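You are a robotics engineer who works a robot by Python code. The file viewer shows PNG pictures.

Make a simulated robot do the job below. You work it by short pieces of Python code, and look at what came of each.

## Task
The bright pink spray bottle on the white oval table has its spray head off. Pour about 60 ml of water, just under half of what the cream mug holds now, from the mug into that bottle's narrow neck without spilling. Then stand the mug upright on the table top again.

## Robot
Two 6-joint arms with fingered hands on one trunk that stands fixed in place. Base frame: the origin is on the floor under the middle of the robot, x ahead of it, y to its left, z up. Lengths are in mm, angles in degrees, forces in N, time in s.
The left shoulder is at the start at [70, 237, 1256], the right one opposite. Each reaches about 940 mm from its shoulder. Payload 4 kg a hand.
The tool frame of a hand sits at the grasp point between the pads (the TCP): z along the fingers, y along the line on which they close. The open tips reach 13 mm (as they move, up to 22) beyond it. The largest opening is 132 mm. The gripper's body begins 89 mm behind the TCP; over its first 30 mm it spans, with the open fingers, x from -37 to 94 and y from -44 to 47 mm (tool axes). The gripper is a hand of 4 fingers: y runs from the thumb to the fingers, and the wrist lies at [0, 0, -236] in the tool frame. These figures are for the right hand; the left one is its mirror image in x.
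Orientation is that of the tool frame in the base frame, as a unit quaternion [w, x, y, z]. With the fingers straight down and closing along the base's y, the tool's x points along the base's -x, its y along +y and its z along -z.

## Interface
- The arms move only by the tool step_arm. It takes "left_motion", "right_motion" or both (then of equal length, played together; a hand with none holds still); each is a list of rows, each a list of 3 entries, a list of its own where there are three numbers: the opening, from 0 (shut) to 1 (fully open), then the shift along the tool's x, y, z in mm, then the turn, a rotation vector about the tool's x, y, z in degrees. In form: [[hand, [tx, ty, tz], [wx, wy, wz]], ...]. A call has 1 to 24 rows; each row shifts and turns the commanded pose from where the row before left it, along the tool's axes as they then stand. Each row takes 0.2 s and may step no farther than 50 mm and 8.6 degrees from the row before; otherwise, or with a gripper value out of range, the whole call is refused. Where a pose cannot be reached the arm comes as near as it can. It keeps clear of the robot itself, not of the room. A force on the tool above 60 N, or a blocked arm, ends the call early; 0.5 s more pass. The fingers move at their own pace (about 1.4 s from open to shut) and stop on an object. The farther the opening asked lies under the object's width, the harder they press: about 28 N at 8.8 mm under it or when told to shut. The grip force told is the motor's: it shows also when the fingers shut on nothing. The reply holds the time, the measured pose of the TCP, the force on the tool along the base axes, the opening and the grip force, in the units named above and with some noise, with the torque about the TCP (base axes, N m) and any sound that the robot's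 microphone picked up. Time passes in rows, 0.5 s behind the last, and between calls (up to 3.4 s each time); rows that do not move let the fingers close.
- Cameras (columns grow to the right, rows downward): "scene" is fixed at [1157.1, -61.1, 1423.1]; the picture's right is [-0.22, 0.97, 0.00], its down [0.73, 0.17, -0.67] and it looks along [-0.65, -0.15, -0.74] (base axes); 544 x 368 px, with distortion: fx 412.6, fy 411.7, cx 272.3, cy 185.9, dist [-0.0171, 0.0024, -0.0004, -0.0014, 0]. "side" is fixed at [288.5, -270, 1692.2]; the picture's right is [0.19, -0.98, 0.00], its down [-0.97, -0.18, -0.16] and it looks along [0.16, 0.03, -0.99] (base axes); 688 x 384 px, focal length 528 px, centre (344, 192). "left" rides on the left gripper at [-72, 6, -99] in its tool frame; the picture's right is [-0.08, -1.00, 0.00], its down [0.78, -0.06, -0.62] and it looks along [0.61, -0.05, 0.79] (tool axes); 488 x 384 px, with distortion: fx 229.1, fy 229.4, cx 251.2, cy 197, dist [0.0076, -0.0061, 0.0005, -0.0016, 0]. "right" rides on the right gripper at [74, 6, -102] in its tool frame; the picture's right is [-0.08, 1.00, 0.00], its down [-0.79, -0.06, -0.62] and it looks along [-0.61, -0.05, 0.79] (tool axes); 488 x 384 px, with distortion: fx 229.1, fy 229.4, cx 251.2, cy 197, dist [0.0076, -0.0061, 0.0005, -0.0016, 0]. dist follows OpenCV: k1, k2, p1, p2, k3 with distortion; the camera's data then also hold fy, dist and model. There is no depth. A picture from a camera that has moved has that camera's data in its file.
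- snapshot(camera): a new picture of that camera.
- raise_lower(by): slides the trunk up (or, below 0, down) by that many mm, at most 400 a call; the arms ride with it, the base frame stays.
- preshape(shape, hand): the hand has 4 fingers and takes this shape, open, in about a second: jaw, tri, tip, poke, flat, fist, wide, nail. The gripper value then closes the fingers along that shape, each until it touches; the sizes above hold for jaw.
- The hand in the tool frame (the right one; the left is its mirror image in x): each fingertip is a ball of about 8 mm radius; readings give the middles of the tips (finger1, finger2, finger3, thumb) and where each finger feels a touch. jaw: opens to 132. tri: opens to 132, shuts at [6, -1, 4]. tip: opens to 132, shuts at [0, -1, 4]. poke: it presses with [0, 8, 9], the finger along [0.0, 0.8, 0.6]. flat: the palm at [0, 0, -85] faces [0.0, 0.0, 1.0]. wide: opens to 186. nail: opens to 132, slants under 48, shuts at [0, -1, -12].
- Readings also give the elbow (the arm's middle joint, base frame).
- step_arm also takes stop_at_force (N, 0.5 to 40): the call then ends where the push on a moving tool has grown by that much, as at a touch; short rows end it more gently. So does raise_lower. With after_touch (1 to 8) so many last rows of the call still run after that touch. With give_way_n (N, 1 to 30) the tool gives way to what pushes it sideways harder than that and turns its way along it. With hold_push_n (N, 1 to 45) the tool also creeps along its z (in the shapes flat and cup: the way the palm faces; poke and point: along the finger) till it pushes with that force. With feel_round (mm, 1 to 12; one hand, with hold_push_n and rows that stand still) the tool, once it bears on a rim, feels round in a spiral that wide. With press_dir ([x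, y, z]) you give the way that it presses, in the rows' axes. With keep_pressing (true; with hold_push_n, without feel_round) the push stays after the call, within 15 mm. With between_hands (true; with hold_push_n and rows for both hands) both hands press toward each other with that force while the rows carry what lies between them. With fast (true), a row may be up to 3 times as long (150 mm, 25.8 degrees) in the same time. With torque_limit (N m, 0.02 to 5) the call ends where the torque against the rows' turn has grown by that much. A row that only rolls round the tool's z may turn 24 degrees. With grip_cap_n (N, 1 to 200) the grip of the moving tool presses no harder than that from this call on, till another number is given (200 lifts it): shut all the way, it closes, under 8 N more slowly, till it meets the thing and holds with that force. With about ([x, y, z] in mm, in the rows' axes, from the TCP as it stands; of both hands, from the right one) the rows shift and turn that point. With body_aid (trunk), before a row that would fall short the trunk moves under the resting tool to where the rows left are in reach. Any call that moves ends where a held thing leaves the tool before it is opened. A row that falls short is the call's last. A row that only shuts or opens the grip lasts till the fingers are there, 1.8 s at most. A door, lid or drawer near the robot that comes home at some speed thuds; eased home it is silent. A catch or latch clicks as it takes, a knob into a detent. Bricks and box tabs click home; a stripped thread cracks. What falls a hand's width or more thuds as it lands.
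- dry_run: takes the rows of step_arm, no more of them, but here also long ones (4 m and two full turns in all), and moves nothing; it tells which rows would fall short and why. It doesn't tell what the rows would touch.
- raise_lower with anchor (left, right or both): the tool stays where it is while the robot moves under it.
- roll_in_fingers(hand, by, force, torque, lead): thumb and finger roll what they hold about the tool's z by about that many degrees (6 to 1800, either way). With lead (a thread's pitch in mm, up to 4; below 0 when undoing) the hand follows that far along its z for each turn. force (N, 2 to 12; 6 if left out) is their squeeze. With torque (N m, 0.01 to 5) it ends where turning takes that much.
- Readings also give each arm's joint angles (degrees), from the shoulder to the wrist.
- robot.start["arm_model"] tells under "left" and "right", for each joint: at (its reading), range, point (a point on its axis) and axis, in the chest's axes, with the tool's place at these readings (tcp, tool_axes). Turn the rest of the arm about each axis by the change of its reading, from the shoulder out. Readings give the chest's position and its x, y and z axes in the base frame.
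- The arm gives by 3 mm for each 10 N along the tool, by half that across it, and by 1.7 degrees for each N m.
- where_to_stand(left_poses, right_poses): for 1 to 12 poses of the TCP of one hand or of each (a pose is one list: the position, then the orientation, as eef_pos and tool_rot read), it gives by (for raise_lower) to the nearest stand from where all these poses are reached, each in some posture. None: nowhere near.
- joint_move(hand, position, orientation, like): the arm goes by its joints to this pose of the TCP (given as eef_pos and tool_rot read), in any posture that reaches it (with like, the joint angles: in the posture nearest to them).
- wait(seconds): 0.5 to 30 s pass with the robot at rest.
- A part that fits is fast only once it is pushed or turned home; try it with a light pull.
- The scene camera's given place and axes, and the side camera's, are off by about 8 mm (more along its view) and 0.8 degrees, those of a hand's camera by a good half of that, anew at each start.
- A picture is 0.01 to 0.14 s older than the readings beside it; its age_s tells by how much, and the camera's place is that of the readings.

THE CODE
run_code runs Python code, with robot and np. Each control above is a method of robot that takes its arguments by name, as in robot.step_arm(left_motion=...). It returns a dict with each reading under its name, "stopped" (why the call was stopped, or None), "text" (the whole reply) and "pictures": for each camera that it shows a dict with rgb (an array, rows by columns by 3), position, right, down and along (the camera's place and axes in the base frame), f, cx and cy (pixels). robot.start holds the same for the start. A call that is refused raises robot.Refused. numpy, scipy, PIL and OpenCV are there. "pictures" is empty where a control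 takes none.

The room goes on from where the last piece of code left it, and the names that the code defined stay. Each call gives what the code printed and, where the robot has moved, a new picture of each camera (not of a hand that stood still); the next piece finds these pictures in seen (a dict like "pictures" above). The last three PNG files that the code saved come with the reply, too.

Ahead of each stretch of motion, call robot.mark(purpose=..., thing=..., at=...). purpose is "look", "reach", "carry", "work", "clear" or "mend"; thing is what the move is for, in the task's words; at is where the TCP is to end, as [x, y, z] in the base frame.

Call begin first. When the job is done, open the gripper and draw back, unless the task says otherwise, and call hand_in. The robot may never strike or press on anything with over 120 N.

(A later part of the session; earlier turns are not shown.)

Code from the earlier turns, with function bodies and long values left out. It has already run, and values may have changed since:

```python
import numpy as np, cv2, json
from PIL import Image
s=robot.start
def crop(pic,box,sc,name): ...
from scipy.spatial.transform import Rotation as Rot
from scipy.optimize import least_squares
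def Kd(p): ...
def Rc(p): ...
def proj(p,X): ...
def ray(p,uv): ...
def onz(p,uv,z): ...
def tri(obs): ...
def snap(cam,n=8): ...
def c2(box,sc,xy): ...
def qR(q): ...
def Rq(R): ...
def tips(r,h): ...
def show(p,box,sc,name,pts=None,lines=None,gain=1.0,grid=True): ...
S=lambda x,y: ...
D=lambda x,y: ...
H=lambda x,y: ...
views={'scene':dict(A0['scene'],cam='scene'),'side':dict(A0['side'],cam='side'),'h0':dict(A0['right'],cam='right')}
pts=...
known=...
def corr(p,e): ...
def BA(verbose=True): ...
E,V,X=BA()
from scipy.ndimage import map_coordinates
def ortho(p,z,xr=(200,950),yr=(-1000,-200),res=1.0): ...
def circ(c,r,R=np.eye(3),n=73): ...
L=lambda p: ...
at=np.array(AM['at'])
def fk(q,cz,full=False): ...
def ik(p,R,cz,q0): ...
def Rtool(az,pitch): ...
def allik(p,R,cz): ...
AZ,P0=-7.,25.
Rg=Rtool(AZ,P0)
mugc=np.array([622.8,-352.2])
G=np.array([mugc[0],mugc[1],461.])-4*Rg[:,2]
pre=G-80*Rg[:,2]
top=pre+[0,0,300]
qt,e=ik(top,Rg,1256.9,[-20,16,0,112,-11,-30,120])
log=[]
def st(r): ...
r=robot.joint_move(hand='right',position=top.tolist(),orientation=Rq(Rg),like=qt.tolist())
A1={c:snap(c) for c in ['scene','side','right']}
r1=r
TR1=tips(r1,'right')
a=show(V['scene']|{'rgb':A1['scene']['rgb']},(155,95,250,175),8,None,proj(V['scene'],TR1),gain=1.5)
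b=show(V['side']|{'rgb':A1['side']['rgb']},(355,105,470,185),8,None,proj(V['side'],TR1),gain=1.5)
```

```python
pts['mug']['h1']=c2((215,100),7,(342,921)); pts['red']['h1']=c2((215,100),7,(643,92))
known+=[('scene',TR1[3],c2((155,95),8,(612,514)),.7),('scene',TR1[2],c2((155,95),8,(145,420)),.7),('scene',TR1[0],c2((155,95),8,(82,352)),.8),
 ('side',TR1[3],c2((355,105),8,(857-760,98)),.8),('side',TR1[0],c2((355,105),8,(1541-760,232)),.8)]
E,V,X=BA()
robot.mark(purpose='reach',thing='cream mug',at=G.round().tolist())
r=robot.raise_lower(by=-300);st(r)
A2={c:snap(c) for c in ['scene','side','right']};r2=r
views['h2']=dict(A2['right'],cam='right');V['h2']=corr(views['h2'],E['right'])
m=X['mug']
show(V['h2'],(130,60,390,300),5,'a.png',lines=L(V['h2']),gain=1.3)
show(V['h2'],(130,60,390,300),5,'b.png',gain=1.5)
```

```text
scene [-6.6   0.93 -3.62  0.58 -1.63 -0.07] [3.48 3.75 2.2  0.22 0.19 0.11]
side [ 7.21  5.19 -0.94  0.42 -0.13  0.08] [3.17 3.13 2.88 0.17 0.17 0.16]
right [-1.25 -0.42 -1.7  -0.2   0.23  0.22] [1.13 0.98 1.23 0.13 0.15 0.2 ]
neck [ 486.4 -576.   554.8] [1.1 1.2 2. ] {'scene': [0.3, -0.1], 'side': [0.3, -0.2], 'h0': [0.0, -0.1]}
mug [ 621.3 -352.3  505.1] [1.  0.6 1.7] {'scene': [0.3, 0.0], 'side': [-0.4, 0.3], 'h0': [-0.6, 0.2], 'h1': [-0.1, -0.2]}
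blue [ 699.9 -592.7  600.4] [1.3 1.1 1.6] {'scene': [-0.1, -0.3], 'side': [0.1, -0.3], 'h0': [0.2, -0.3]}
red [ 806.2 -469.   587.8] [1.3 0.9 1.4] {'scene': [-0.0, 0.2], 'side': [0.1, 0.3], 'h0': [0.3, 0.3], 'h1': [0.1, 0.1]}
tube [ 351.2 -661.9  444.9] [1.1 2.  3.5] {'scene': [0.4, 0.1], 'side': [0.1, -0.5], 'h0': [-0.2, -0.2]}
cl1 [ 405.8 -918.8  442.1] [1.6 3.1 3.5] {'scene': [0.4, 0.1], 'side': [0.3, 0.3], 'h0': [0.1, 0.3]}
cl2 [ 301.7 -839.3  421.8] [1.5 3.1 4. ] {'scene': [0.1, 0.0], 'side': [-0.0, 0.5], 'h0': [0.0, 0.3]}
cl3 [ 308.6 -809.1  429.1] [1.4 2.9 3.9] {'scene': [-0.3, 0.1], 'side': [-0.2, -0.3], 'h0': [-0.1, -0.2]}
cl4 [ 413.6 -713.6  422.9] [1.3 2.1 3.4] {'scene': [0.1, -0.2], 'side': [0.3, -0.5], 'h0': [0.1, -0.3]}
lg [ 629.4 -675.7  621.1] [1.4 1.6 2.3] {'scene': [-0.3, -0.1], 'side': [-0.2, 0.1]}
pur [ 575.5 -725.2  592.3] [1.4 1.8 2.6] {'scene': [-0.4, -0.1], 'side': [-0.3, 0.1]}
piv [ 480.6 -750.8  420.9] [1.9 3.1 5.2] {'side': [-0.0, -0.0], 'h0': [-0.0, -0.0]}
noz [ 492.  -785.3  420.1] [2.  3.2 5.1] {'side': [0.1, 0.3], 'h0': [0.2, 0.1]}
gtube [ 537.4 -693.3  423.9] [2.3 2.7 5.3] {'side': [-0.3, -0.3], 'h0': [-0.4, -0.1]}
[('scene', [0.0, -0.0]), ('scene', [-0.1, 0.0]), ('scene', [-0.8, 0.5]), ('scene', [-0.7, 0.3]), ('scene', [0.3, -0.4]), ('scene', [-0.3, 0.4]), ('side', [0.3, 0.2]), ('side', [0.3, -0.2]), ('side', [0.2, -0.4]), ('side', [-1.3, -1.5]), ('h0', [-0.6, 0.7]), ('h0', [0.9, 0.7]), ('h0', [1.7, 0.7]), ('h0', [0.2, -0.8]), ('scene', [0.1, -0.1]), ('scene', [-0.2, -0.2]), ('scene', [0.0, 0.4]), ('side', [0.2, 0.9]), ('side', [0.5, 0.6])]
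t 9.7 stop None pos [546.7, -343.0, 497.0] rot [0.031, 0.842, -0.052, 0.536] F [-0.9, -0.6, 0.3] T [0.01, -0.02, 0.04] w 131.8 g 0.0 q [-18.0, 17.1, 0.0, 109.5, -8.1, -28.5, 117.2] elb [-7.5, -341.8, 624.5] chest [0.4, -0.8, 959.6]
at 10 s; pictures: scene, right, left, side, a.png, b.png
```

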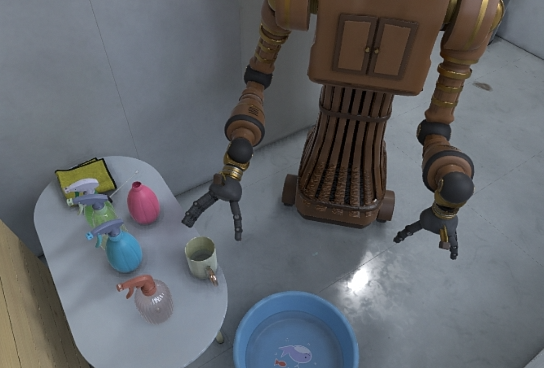

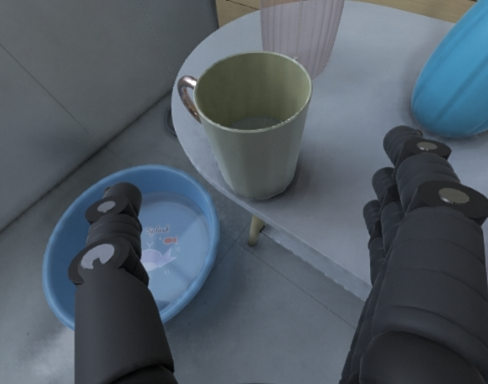

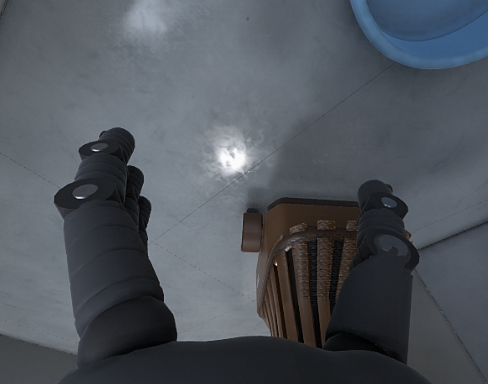

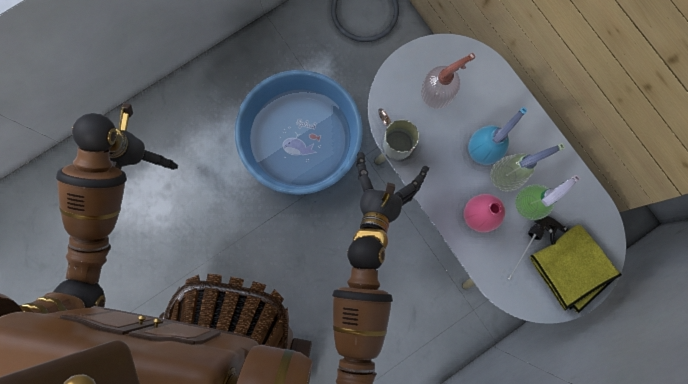

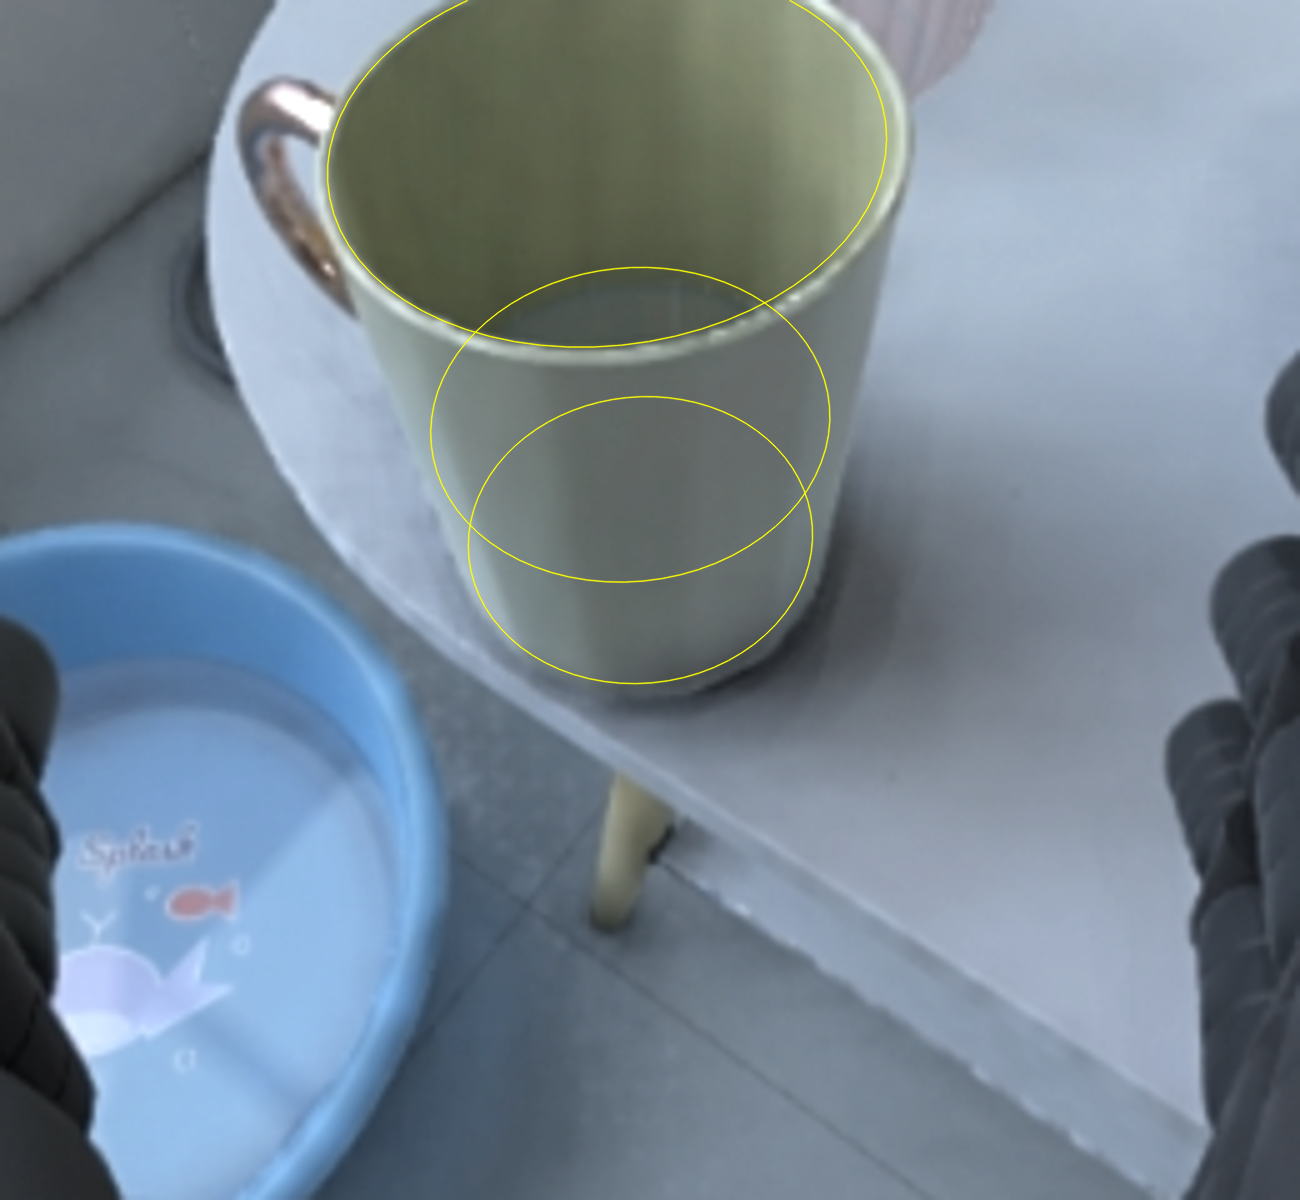

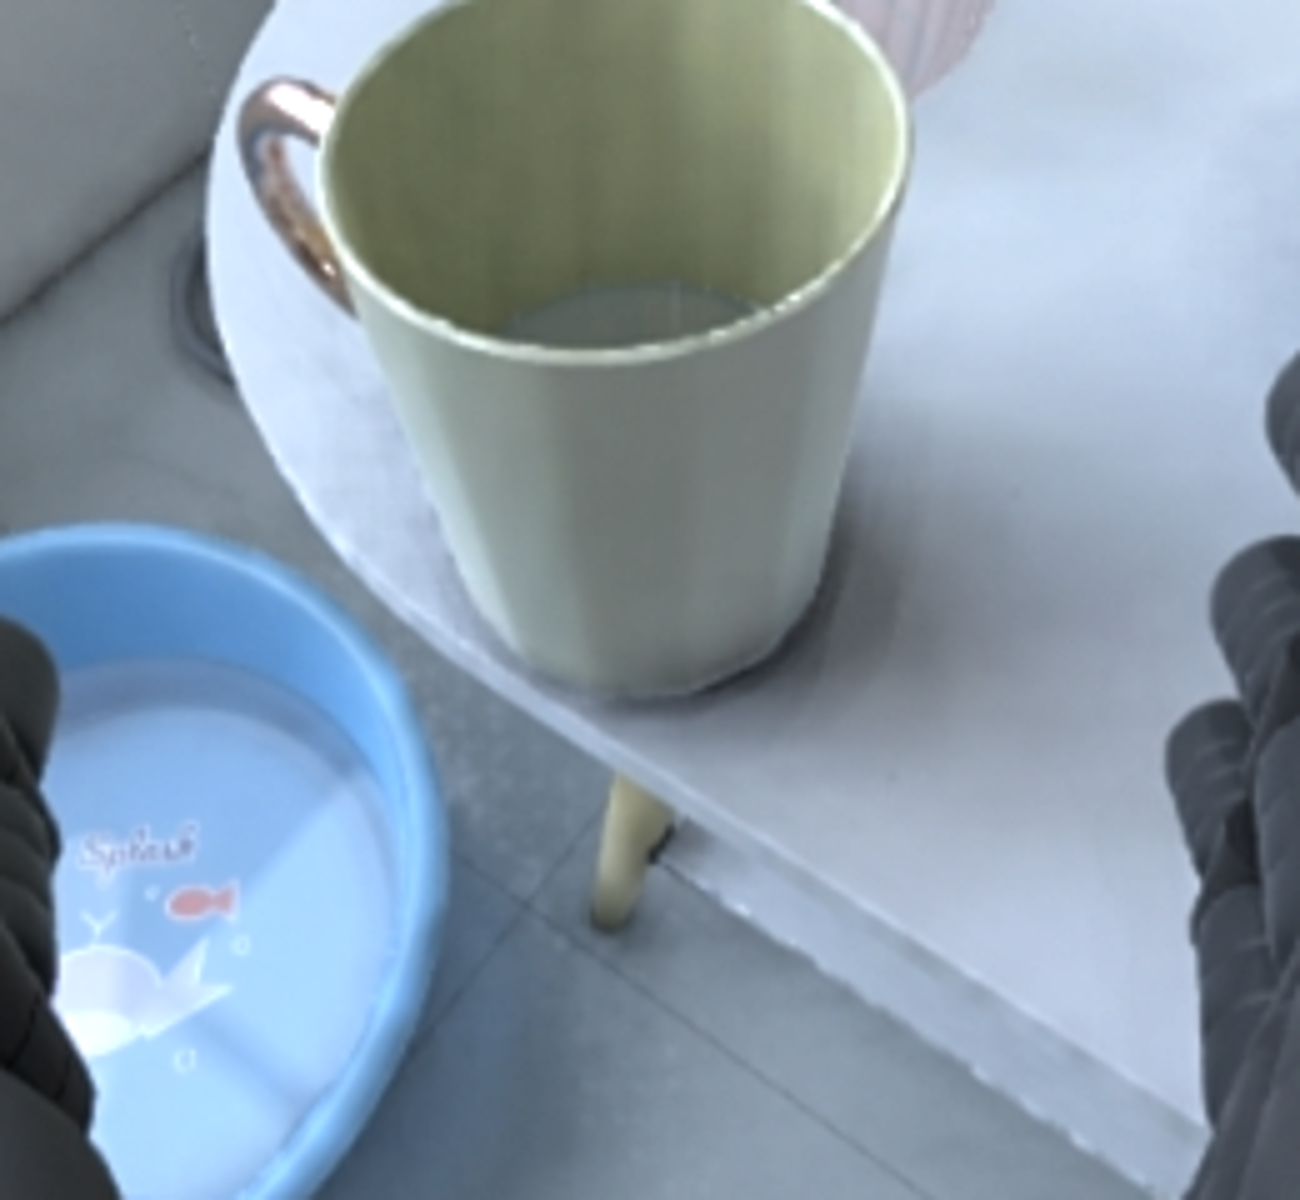

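```python
from scipy.ndimage import gaussian_filter1d
def edges(p,curve,mode='grad',w=3.,chan=None,sign=0):
    uv=proj(p,curve); t=np.gradient(uv,axis=0); t/=np.linalg.norm(t,axis=1)[:,None]; n=np.stack([t[:,1],-t[:,0]],1)
    img=p['rgb'].astype(float); g=img.mean(2) if chan is None else img@np.array(chan,float)
    ss=np.arange(-w-2,w+2.01,.1); out=[];amp=[]
    for a,b,tt in zip(uv,n,t):
        pr=np.mean([map_coordinates(g,[(a[1]+k*tt[1]+ss*b[1]),(a[0]+k*tt[0]+ss*b[0])],order=3,mode='nearest',prefilter=False) for k in (-1,0,1)],0)
        if mode=='grad':
            d=gaussian_filter1d(pr,4,order=1); d=np.abs(d) if sign==0 else d*sign
        else: d=-gaussian_filter1d(pr,6,order=2)*(1 if sign==0 else sign)
        k=20+np.argmax(d[20:-20]); out.append(a+ss[k]*b); amp.append(d[k])
    return np.array(out),np.array(amp)
def dcurve(p,curve,uv):
    c=proj(p,curve); d=uv[:,None]-c[None]; k=np.argmin((d**2).sum(2),1); k=np.clip(k,0,len(c)-1)
    t=np.gradient(c,axis=0); t/=np.linalg.norm(t,axis=1)[:,None]; n=np.stack([t[:,1],-t[:,0]],1)
    return ((uv-c[k])*n[k]).sum(1)
rim={}
for k in ['h2','h1','h0','side','scene']:
    e,a=edges(V[k],circ([620.8,-352.8,505],38.3,n=61)[:-1],'ridge',w=2.5 if k=='h2' else 1.5); rim[k]=e[a>np.percentile(a,30)]
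def f(x): return np.concatenate([dcurve(V[k],circ(x[:3],x[3],n=721),rim[k]) for k in rim])
o=least_squares(f,[621,-352,505,38],loss='soft_l1',f_scale=.3);print(o.x,np.std(o.fun))
for k in rim:
    rr=dcurve(V[k],circ(o.x[:3],o.x[3],n=721),rim[k]);print(k,rr.mean().round(2),rr.std().round(2))
mr=o.x
# table edge height
def tabedge(p,z):
    # near straight edge + round end, rough model
    c=np.array([755,-445]); a=np.radians(np.linspace(135,-30,40)); arc=c+187*np.stack([np.cos(a),np.sin(a)],1)
    return np.c_[arc,np.full(40,z)]
for z in (405,408,411,414):
    oo=[ortho(V[k],z,(480,960),(-620,-230),.5) for k in ['h2','h1','side']]
    g=np.clip(np.stack([cv2.cvtColor(i,cv2.COLOR_RGB2GRAY) for i in oo],-1)*1.4,0,255).astype(np.uint8)
    if z==405: G_=[g]
    else: G_.append(g)
Image.fromarray(np.hstack([i[:,:450] for i in G_])).save('a.png')
Lm=lambda p:[proj(p,circ(mr[:3],mr[3])),proj(p,circ([mr[0],mr[1],412],37.5)),proj(p,circ([mr[0],mr[1],445],36))]
show(V['h2'],(165,40,325,215),7,'b.png',rim['h2'],lines=Lm(V['h2']),gain=1.3)
show(V['h1'],(225,200,300,275),14,'c.png',lines=Lm(V['h1']),gain=1.6)
```

```text
[ 621.81853491 -352.507778    505.13312521   38.8654069 ] 0.4445523042487717
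h2 0.17 0.28
h1 -0.14 0.45
h0 -0.29 0.6
side -0.12 0.38
scene -0.15 0.3
at 10 s; pictures: a.png, b.png, c.png
```

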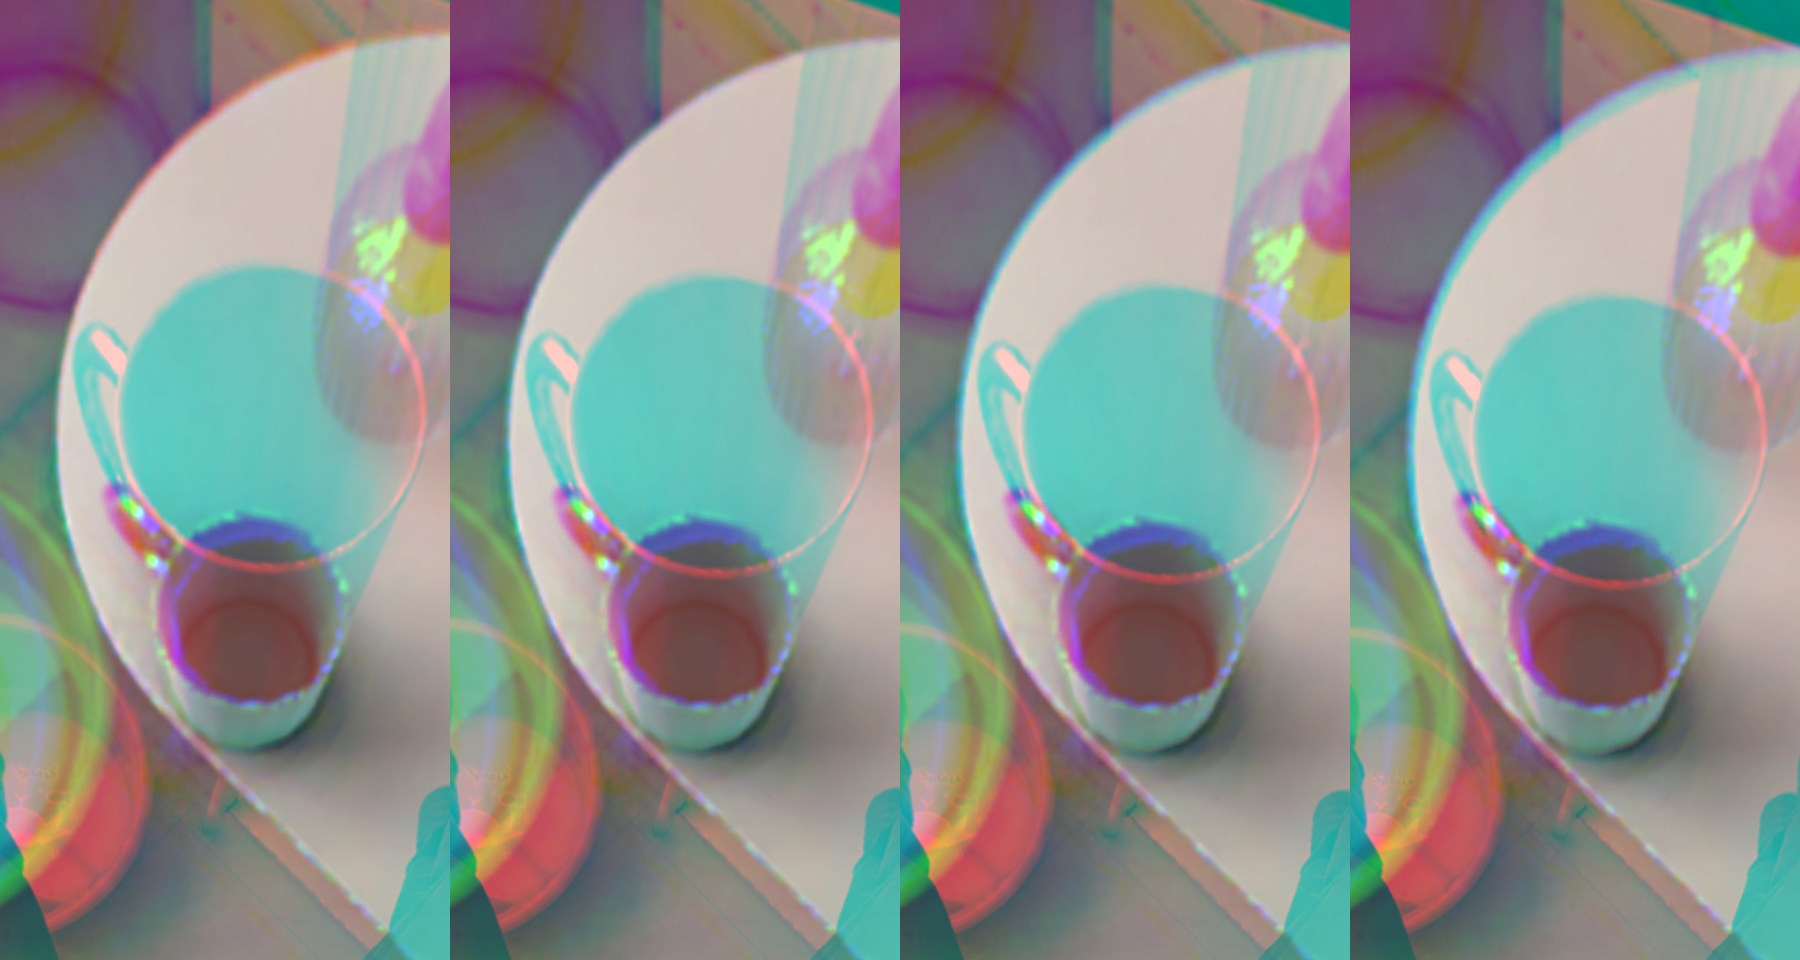

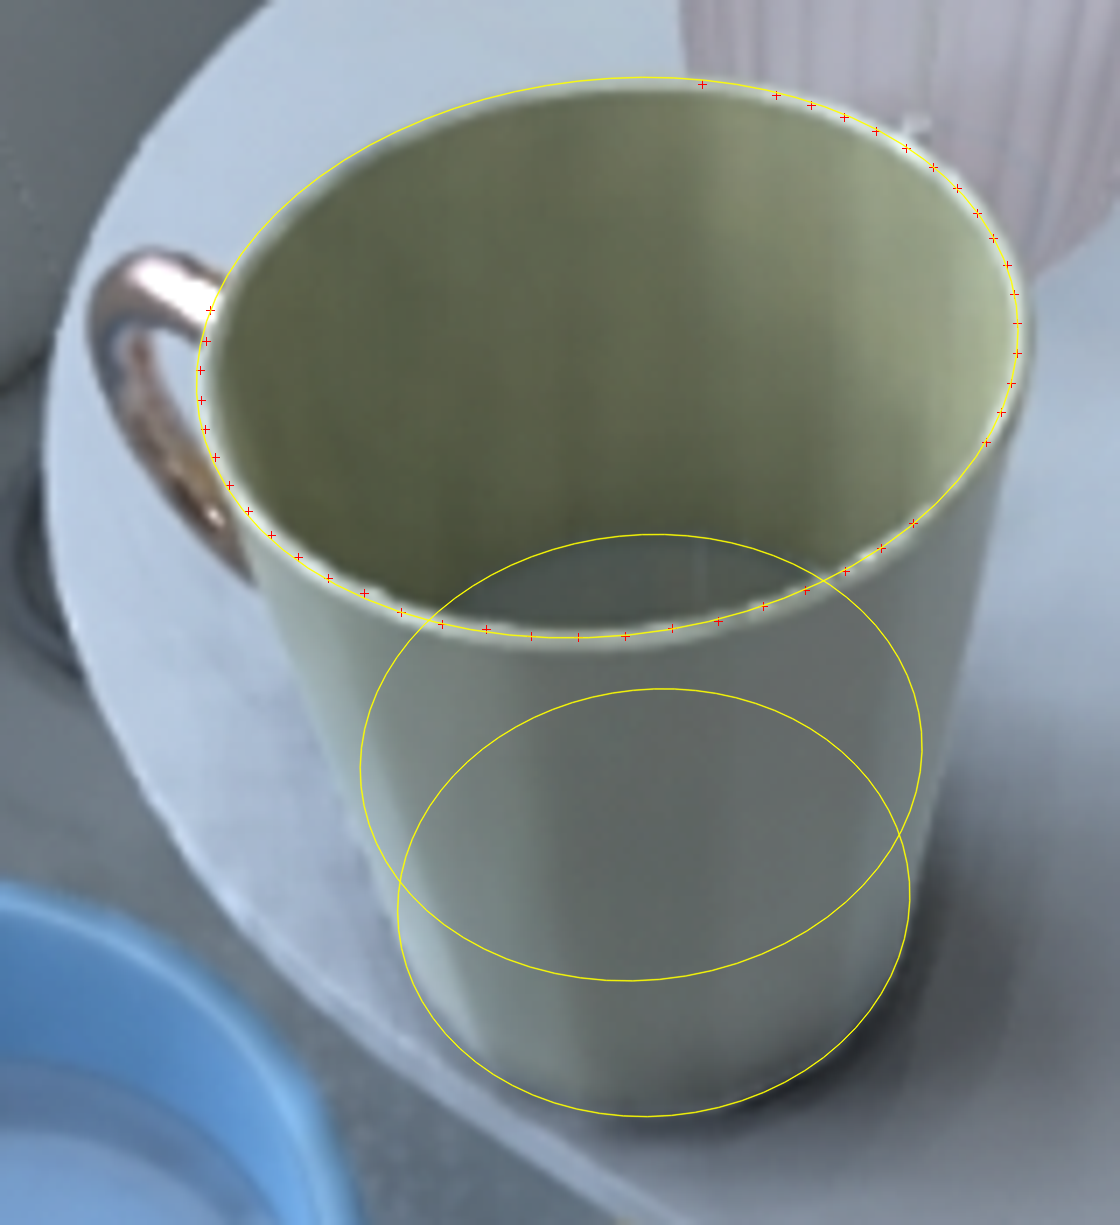

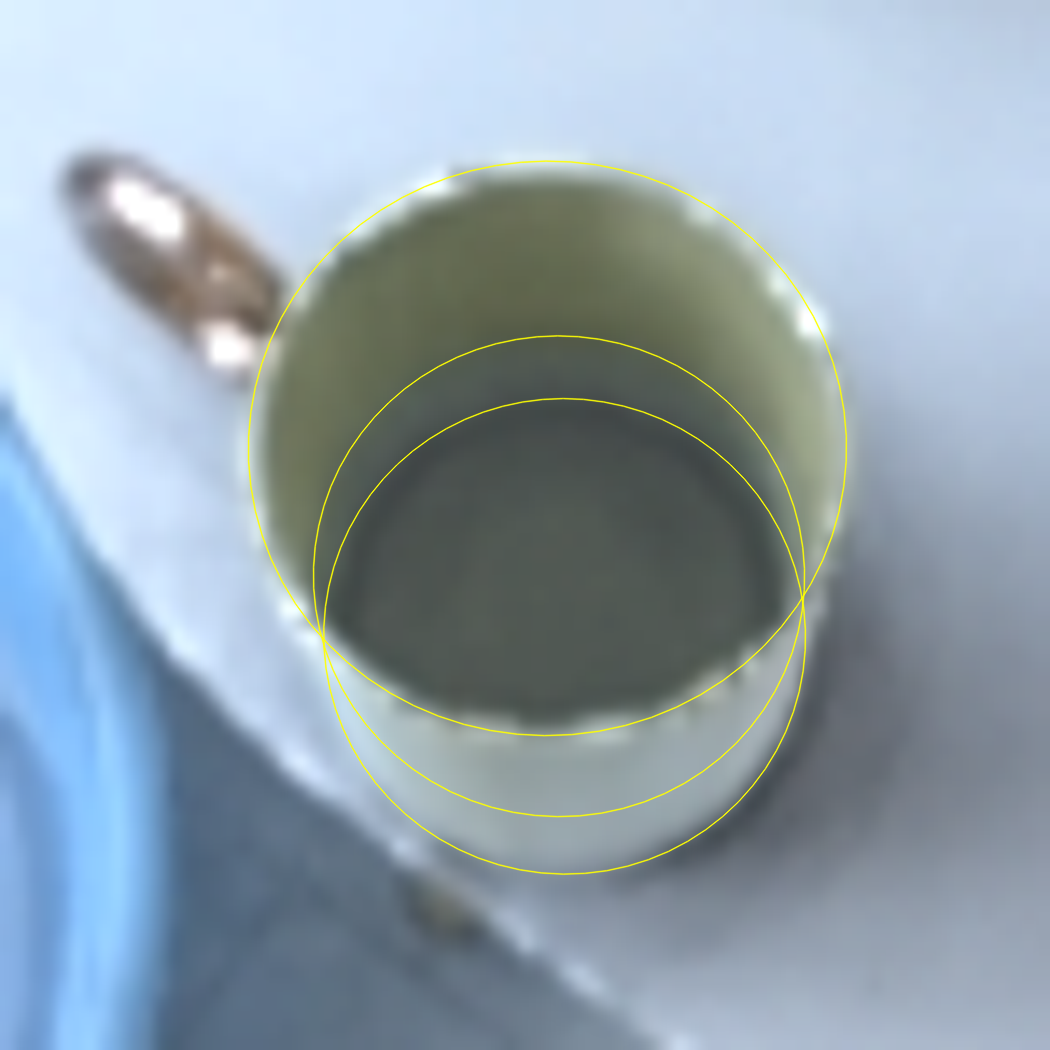

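```python
cmd={'p':pre.copy(),'R':Rg.copy()}
def rows_for(path,p=None,R=None):
    p=cmd['p'] if p is None else p; R=cmd['R'] if R is None else R; rows=[]
    for pn,Rn,o in path:
        t=R.T@(pn-p); w=np.degrees(Rot.from_matrix(R.T@Rn).as_rotvec())
        rows.append([float(o),[float(v) for v in t],[float(v) for v in w]]); p,R=pn,Rn
    return rows
def go(path,**kw):
    r=robot.step_arm(right_motion=rows_for(path),**kw); st(r)
    if r['stopped'] is None: cmd['p'],cmd['R']=np.array(path[-1][0],float),path[-1][1]
    else:
        cmd['p'],cmd['R']=np.array(r['right_eef_pos']),qR(r['right_tool_rot']); print('STOPPED',r['text'])
    return r
ease=lambda u:u*u*(3-2*u)
G=np.array([mr[0],mr[1],458.5])-8*Rg[:,2]+1.0*Rg[:,1]
print(G)
robot.mark(purpose='reach',thing='cream mug',at=G.round().tolist())
n=7
path=[(pre+(G-pre)*ease((i+1)/n),Rg,1-0.25*((i+1)/n)**2) for i in range(n)]
path+=[(G,Rg,0.72),(G,Rg,0.0),(G,Rg,0.0),(G,Rg,0.0)]
r=go(path);print(r['text'])
A3={c:snap(c) for c in ['scene','side','right']};r3=r
views['h3']=dict(A3['right'],cam='right');V['h3']=corr(views['h3'],E['right'])
show(V['h3'],(0,0,488,384),3,'a.png',lines=Lm(V['h3']),gain=1.3)
```

```text
[ 614.50024711 -352.61671507  461.88094609]
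t 14.8 stop None pos [613.6, -352.6, 461.9] rot [0.032, 0.843, -0.052, 0.534] F [-0.5, 0.1, 0.7] T [-0.02, 0.04, 0.03] w 67.3 g 27.9 q [-6.5, 14.3, 0.0, 93.7, -3.7, -23.5, 110.1] elb [62.0, -327.0, 611.5] chest [0.5, -0.8, 959.5]
t: 14.8
left_eef_pos: [458.7, 236.2, 476.6]
left_tool_rot: [-0.001, 0.0, 1.0, 0.0]
left_wrist_force: [-0.3, -0.3, 0.5]
left_mean force: [0.03, 0.05, 0.03]
left_ft_torque: [0.01, 0.0, 0.0]
left_gripper_width: 131.7
left_grip_force: 0.1
left_shape: jaw
left_fingertips: [[-23.0, 73.6, 5.3], [-0.1, 74.5, 5.2], [23.2, 73.9, 5.3], [0.1, -76.5, 4.0]]
left_joint angles: [5.1, -0.1, 0.0, 108.6, -0.1, -113.7, 90.0]
left_elbow: [133.7, 235.6, 602.5]
right_eef_pos: [613.6, -352.6, 461.9]
right_tool_rot: [0.032, 0.843, -0.052, 0.534]
right_wrist_force: [-0.5, 0.1, 0.7]
right_mean force: [-0.09, 0.03, 0.03]
right_ft_torque: [-0.02, 0.04, 0.03]
right_gripper_width: 67.3
right_grip_force: 27.9
right_shape: jaw
right_fingertips: [[22.3, 41.8, 5.2], [0.1, 40.8, 5.6], [-22.7, 39.1, 4.7], [-0.2, -45.2, 4.4]]
right_touch: [[22.5, 35.8, 5.5], [-0.1, 34.6, 5.4], [-22.0, 34.8, 6.8], [-0.3, -38.9, 3.4]]
right_joint angles: [-6.5, 14.3, 0.0, 93.7, -3.7, -23.5, 110.1]
right_elbow: [62.0, -327.0, 611.5]
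right joints allow a turn about the tool's z of: [60.0, -280.0]
trunk travel left (down, up): [-439.0, 501.0]
chest position: [0.5, -0.8, 959.5]
chest axes: [[1.0, -0.0001, -0.0004], [0.0001, 1.0, 0.0001], [0.0004, -0.0001, 1.0]]
at 15 s; pictures: scene, right, side, a.png
```

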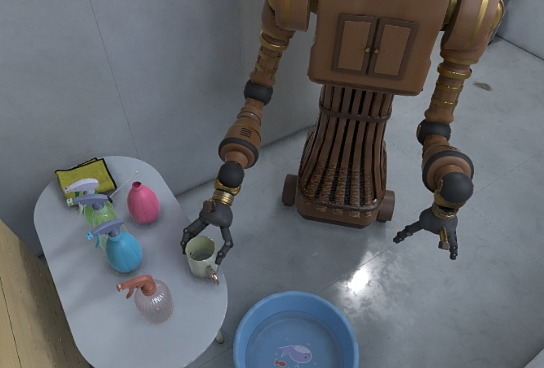

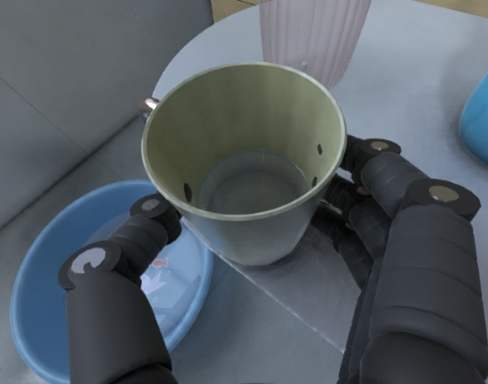

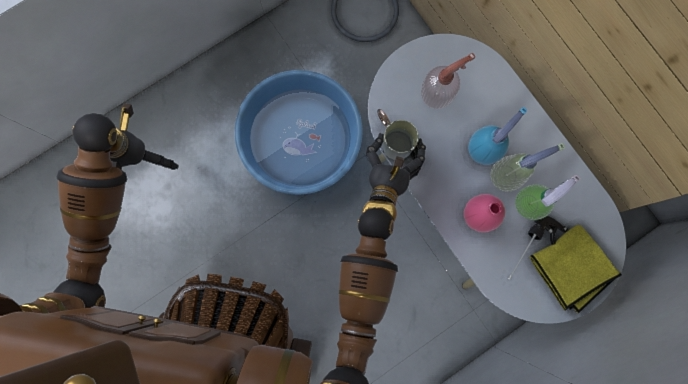

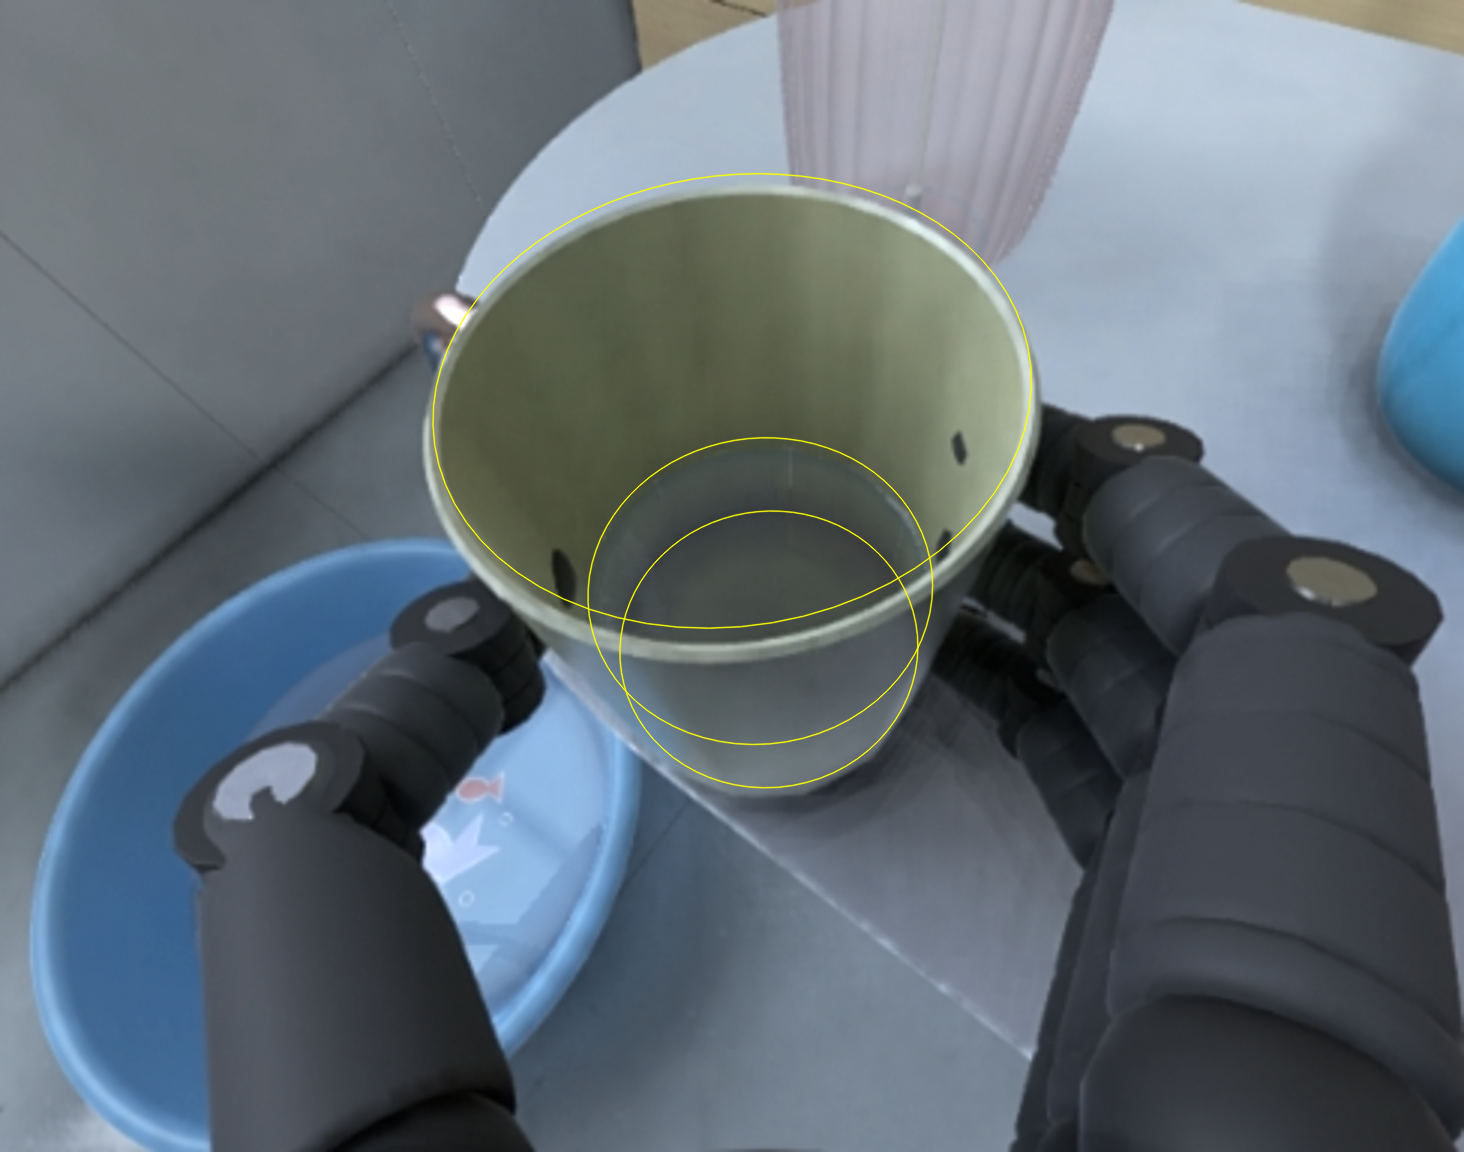

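```python
robot.mark(purpose='carry',thing='cream mug',at=(G+[0,0,150]).round().tolist())
r=robot.raise_lower(by=150);st(r);cmd['p']=cmd['p']+[0,0,150]
r=robot.wait(seconds=2);st(r);print(r['text'])
r4=r
A4={c:snap(c) for c in ['scene','side','right']}
views['h4']=dict(A4['right'],cam='right');V['h4']=corr(views['h4'],E['right'])
show(V['h4'],(120,45,370,280),5,'a.png',gain=1.5)
```

```text
t 17.2 stop None pos [614.6, -354.1, 612.0] rot [0.032, 0.842, -0.053, 0.536] F [-0.2, 0.3, -1.7] T [-0.02, 0.04, 0.0] w 66.2 g 28.1 q [-6.5, 14.5, 0.0, 94.4, -3.5, -24.1, 110.0] elb [60.5, -327.7, 753.0] chest [0.6, 0.4, 1104.5]
t 19.2 stop None pos [614.4, -354.2, 612.4] rot [0.032, 0.842, -0.053, 0.536] F [-0.1, -0.1, -1.3] T [-0.02, 0.04, 0.02] w 66.2 g 28.3 q [-6.5, 14.5, 0.0, 94.4, -3.5, -24.2, 110.0] elb [60.5, -327.7, 753.0] chest [0.4, 0.4, 1104.6]
t: 19.2
left_eef_pos: [458.4, 235.7, 626.7]
left_tool_rot: [-0.001, 0.0, 1.0, 0.0]
left_wrist_force: [-0.1, 0.4, 0.6]
left_mean force: [-0.12, 0.13, 0.0]
left_ft_torque: [0.01, 0.0, 0.03]
left_gripper_width: 131.7
left_grip_force: 0.1
left_shape: jaw
left_fingertips: [[-23.0, 73.6, 5.3], [-0.1, 74.5, 5.2], [23.2, 73.9, 5.3], [0.1, -76.5, 4.0]]
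left_joint angles: [5.3, 0.0, 0.0, 109.1, 0.0, -114.3, 90.0]
left_elbow: [138.5, 235.2, 749.7]
right_eef_pos: [614.4, -354.2, 612.4]
right_tool_rot: [0.032, 0.842, -0.053, 0.536]
right_wrist_force: [-0.1, -0.1, -1.3]
right_mean force: [0.2, -0.03, -1.99]
right_ft_torque: [-0.02, 0.04, 0.02]
right_gripper_width: 66.2
right_grip_force: 28.3
right_shape: jaw
right_fingertips: [[22.3, 41.8, 5.2], [0.2, 41.1, 5.1], [-22.8, 37.3, 5.1], [-0.2, -45.2, 4.4]]
right_touch: [[22.9, 34.5, 4.6], [-0.3, 35.2, 4.6], [-21.7, 32.1, 7.3], [-0.1, -38.9, 4.0]]
right_joint angles: [-6.5, 14.5, 0.0, 94.4, -3.5, -24.2, 110.0]
right_elbow: [60.5, -327.7, 753.0]
trunk travel left (down, up): [-589.0, 351.0]
chest position: [0.4, 0.4, 1104.6]
chest axes: [[1.0, -0.0001, -0.0005], [0.0001, 1.0, 0.0002], [0.0005, -0.0002, 1.0]]
at 19 s; pictures: scene, right, left, side, a.png
```

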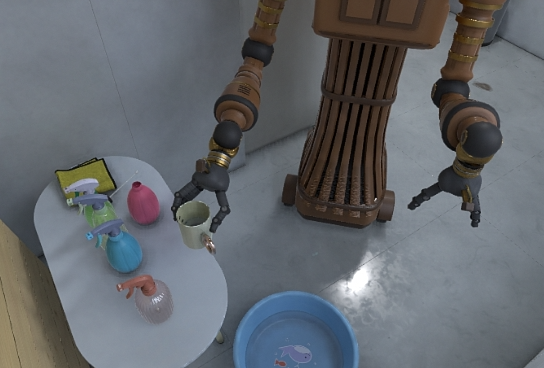

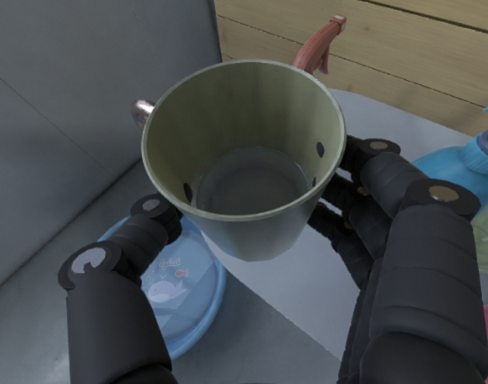

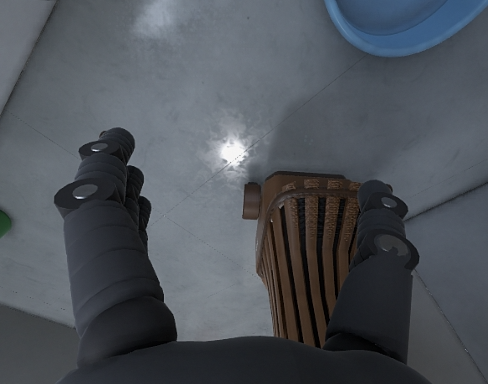

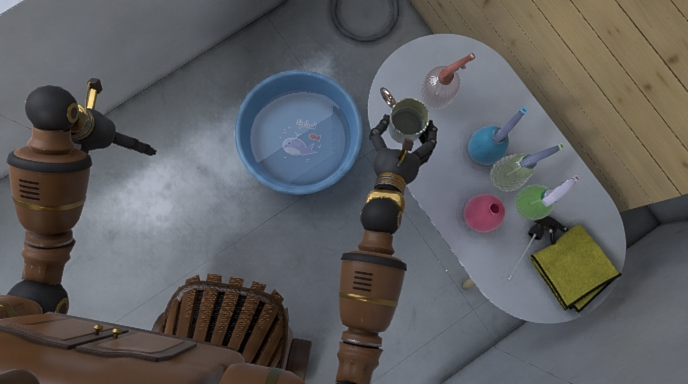

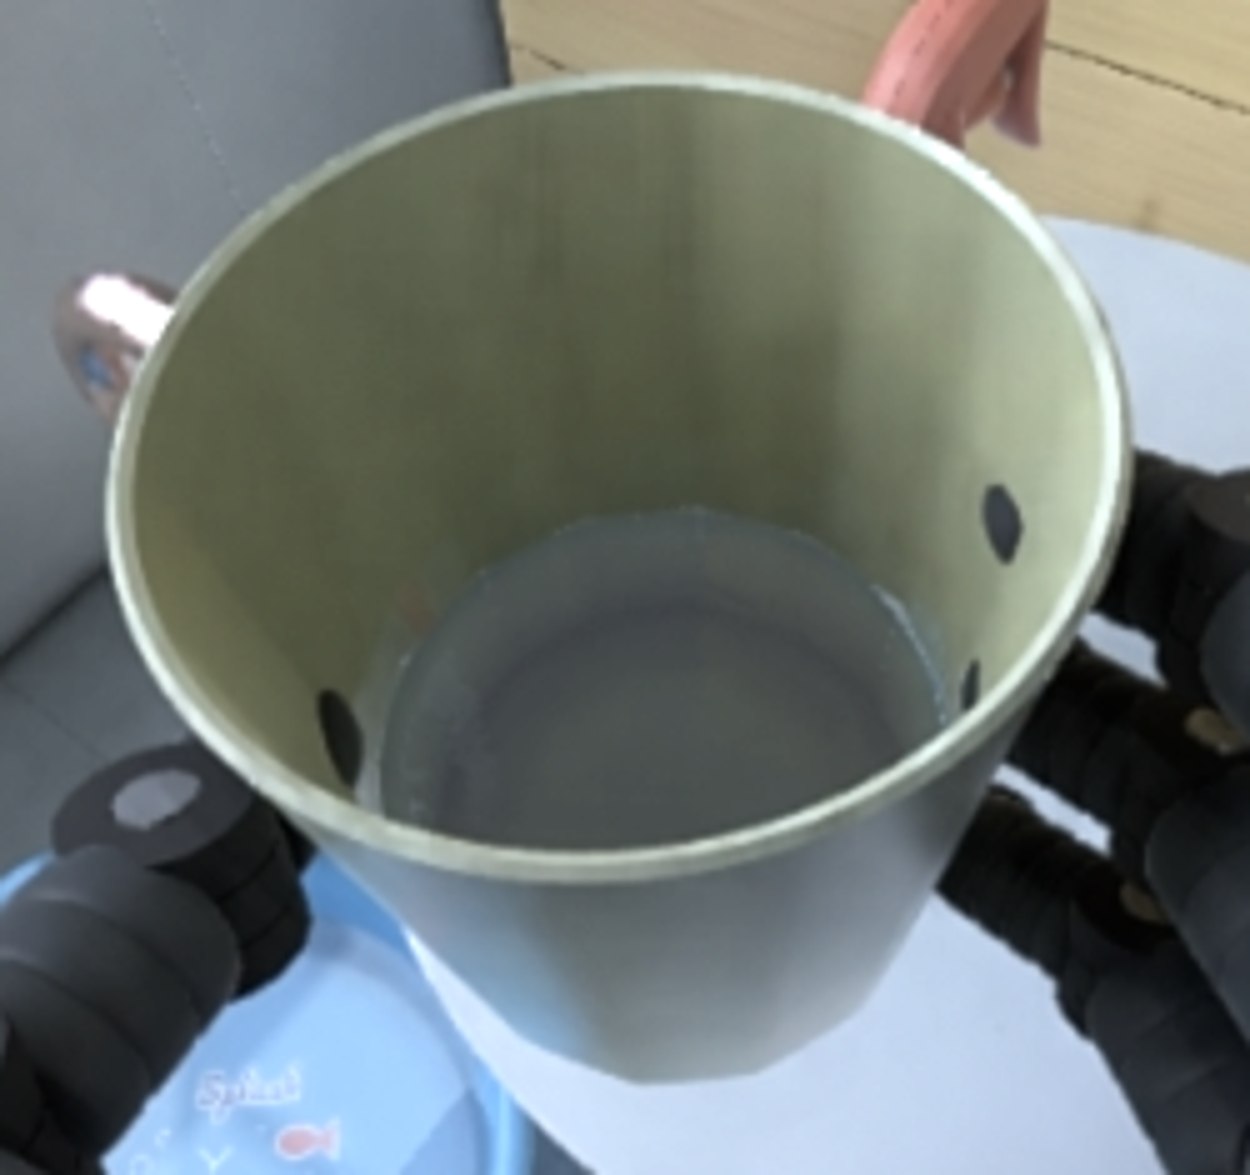

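```python
def tool_view(p,r):
    # camera in tool frame
    Rt=qR(r['right_tool_rot']);pt=np.array(r['right_eef_pos']);q=dict(p)
    q['position']=Rt.T@(p['position']-pt)
    for k in ['right','down','along']: q[k]=Rt.T@p[k]
    return q
for k,rr in [('h0',s),('h1',r1),('h2',r2),('h3',r3),('h4',r4)]:
    tv=tool_view(views[k],rr);print(k,tv['position'].round(2),tv['along'].round(4),tv['right'].round(4))
pts['red']['h4']=np.array([338.5,19.5])
# inner edge of rim, mug standing (h2)
CH=[0,0,1]
def inner_edge(p,c,R,r,w=3):
    e,a=edges(p,circ(c,r,R,n=121)[:-1],'grad',w=w,chan=CH,sign=SG); return e,a
SG=1
e,a=inner_edge(V['h2'],mr[:3],np.eye(3),37.4,2)
if np.median(a)<0.5:
    SG=-1; e,a=inner_edge(V['h2'],mr[:3],np.eye(3),37.4,2)
print(SG,np.median(a))
e2=e
show(V['h2'],(165,40,325,150),8,'b.png',e,gain=1.3)
for SG in (1,-1):
    e,a=inner_edge(V['h2'],mr[:3],np.eye(3),37.4,2);print(SG,np.median(a))
```

```text
h0 [  73.78    7.45 -101.23] [-0.6118 -0.0486  0.7895] [-0.0782  0.9969  0.0007]
h1 [ 72.57   5.67 -99.47] [-0.6139 -0.0481  0.788 ] [-0.0783  0.997  -0.0003]
h2 [ 73.23   5.59 -99.37] [-0.6149 -0.0472  0.7871] [-0.0772  0.997  -0.0004]
h3 [  71.93    6.92 -100.57] [-0.6147 -0.0488  0.7872] [-0.0769  0.997   0.0017]
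h4 [  72.58    4.7  -100.75] [-0.6171 -0.0488  0.7853] [-0.0752  0.9973  0.0029]
-1 2.9078506631522423
1 -0.15891129136808296
-1 2.9078506631522423
at 19 s; pictures: b.png
```

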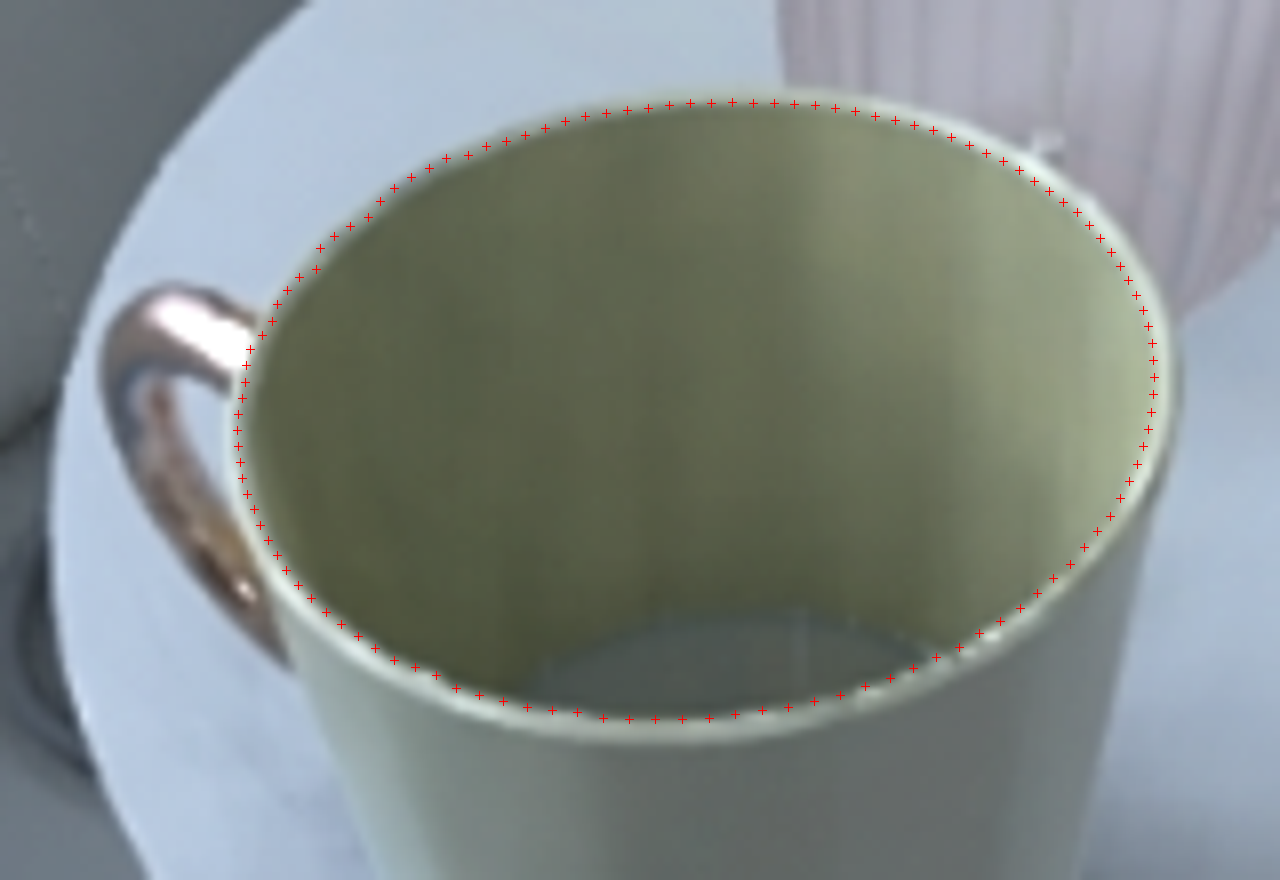

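```python
rs=[robot.snapshot(camera='right') for i in range(6)]
print(rs[0].keys()); print(rs[0]['text'])
for x in rs: print(x['pictures']['right']['position'],x['pictures']['right']['along'],x['pictures']['right']['age_s'])
for x in log:
    if 'right' in x['pictures']:
        tv=tool_view(x['pictures']['right'],x);print(x['t'],tv['position'].round(2),tv['along'].round(4),tv['right'].round(4))
tv=tool_view(s['pictures']['right'],s);print(tv['position'].round(2),tv['along'].round(4),tv['right'].round(4))
print(seen['right']['position'],seen['right']['along'])
print(np.std(rs[0]['pictures']['right']['rgb'].astype(float)-rs[1]['pictures']['right']['rgb']))
```

```text
dict_keys(['stopped', 'text', 'taken', 'pictures'])
taken
[ 553.7 -351.7  720.8] [ 0.4531 -0.0046 -0.8914] 0.025
[ 553.7 -351.7  720.8] [ 0.4531 -0.0046 -0.8914] 0.025
[ 553.7 -351.7  720.8] [ 0.4531 -0.0046 -0.8914] 0.025
[ 553.7 -351.7  720.8] [ 0.4531 -0.0046 -0.8914] 0.025
[ 553.7 -351.7  720.8] [ 0.4531 -0.0046 -0.8914] 0.025
[ 553.7 -351.7  720.8] [ 0.4531 -0.0046 -0.8914] 0.025
[  73.78    7.45 -101.23] [-0.6118 -0.0486  0.7895] [-0.0782  0.9969  0.0007]
[ 553.7 -351.7  720.8] [ 0.4531 -0.0046 -0.8914]
2.2703653780457196
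at 19 s; pictures: none, as the robot has not moved
```

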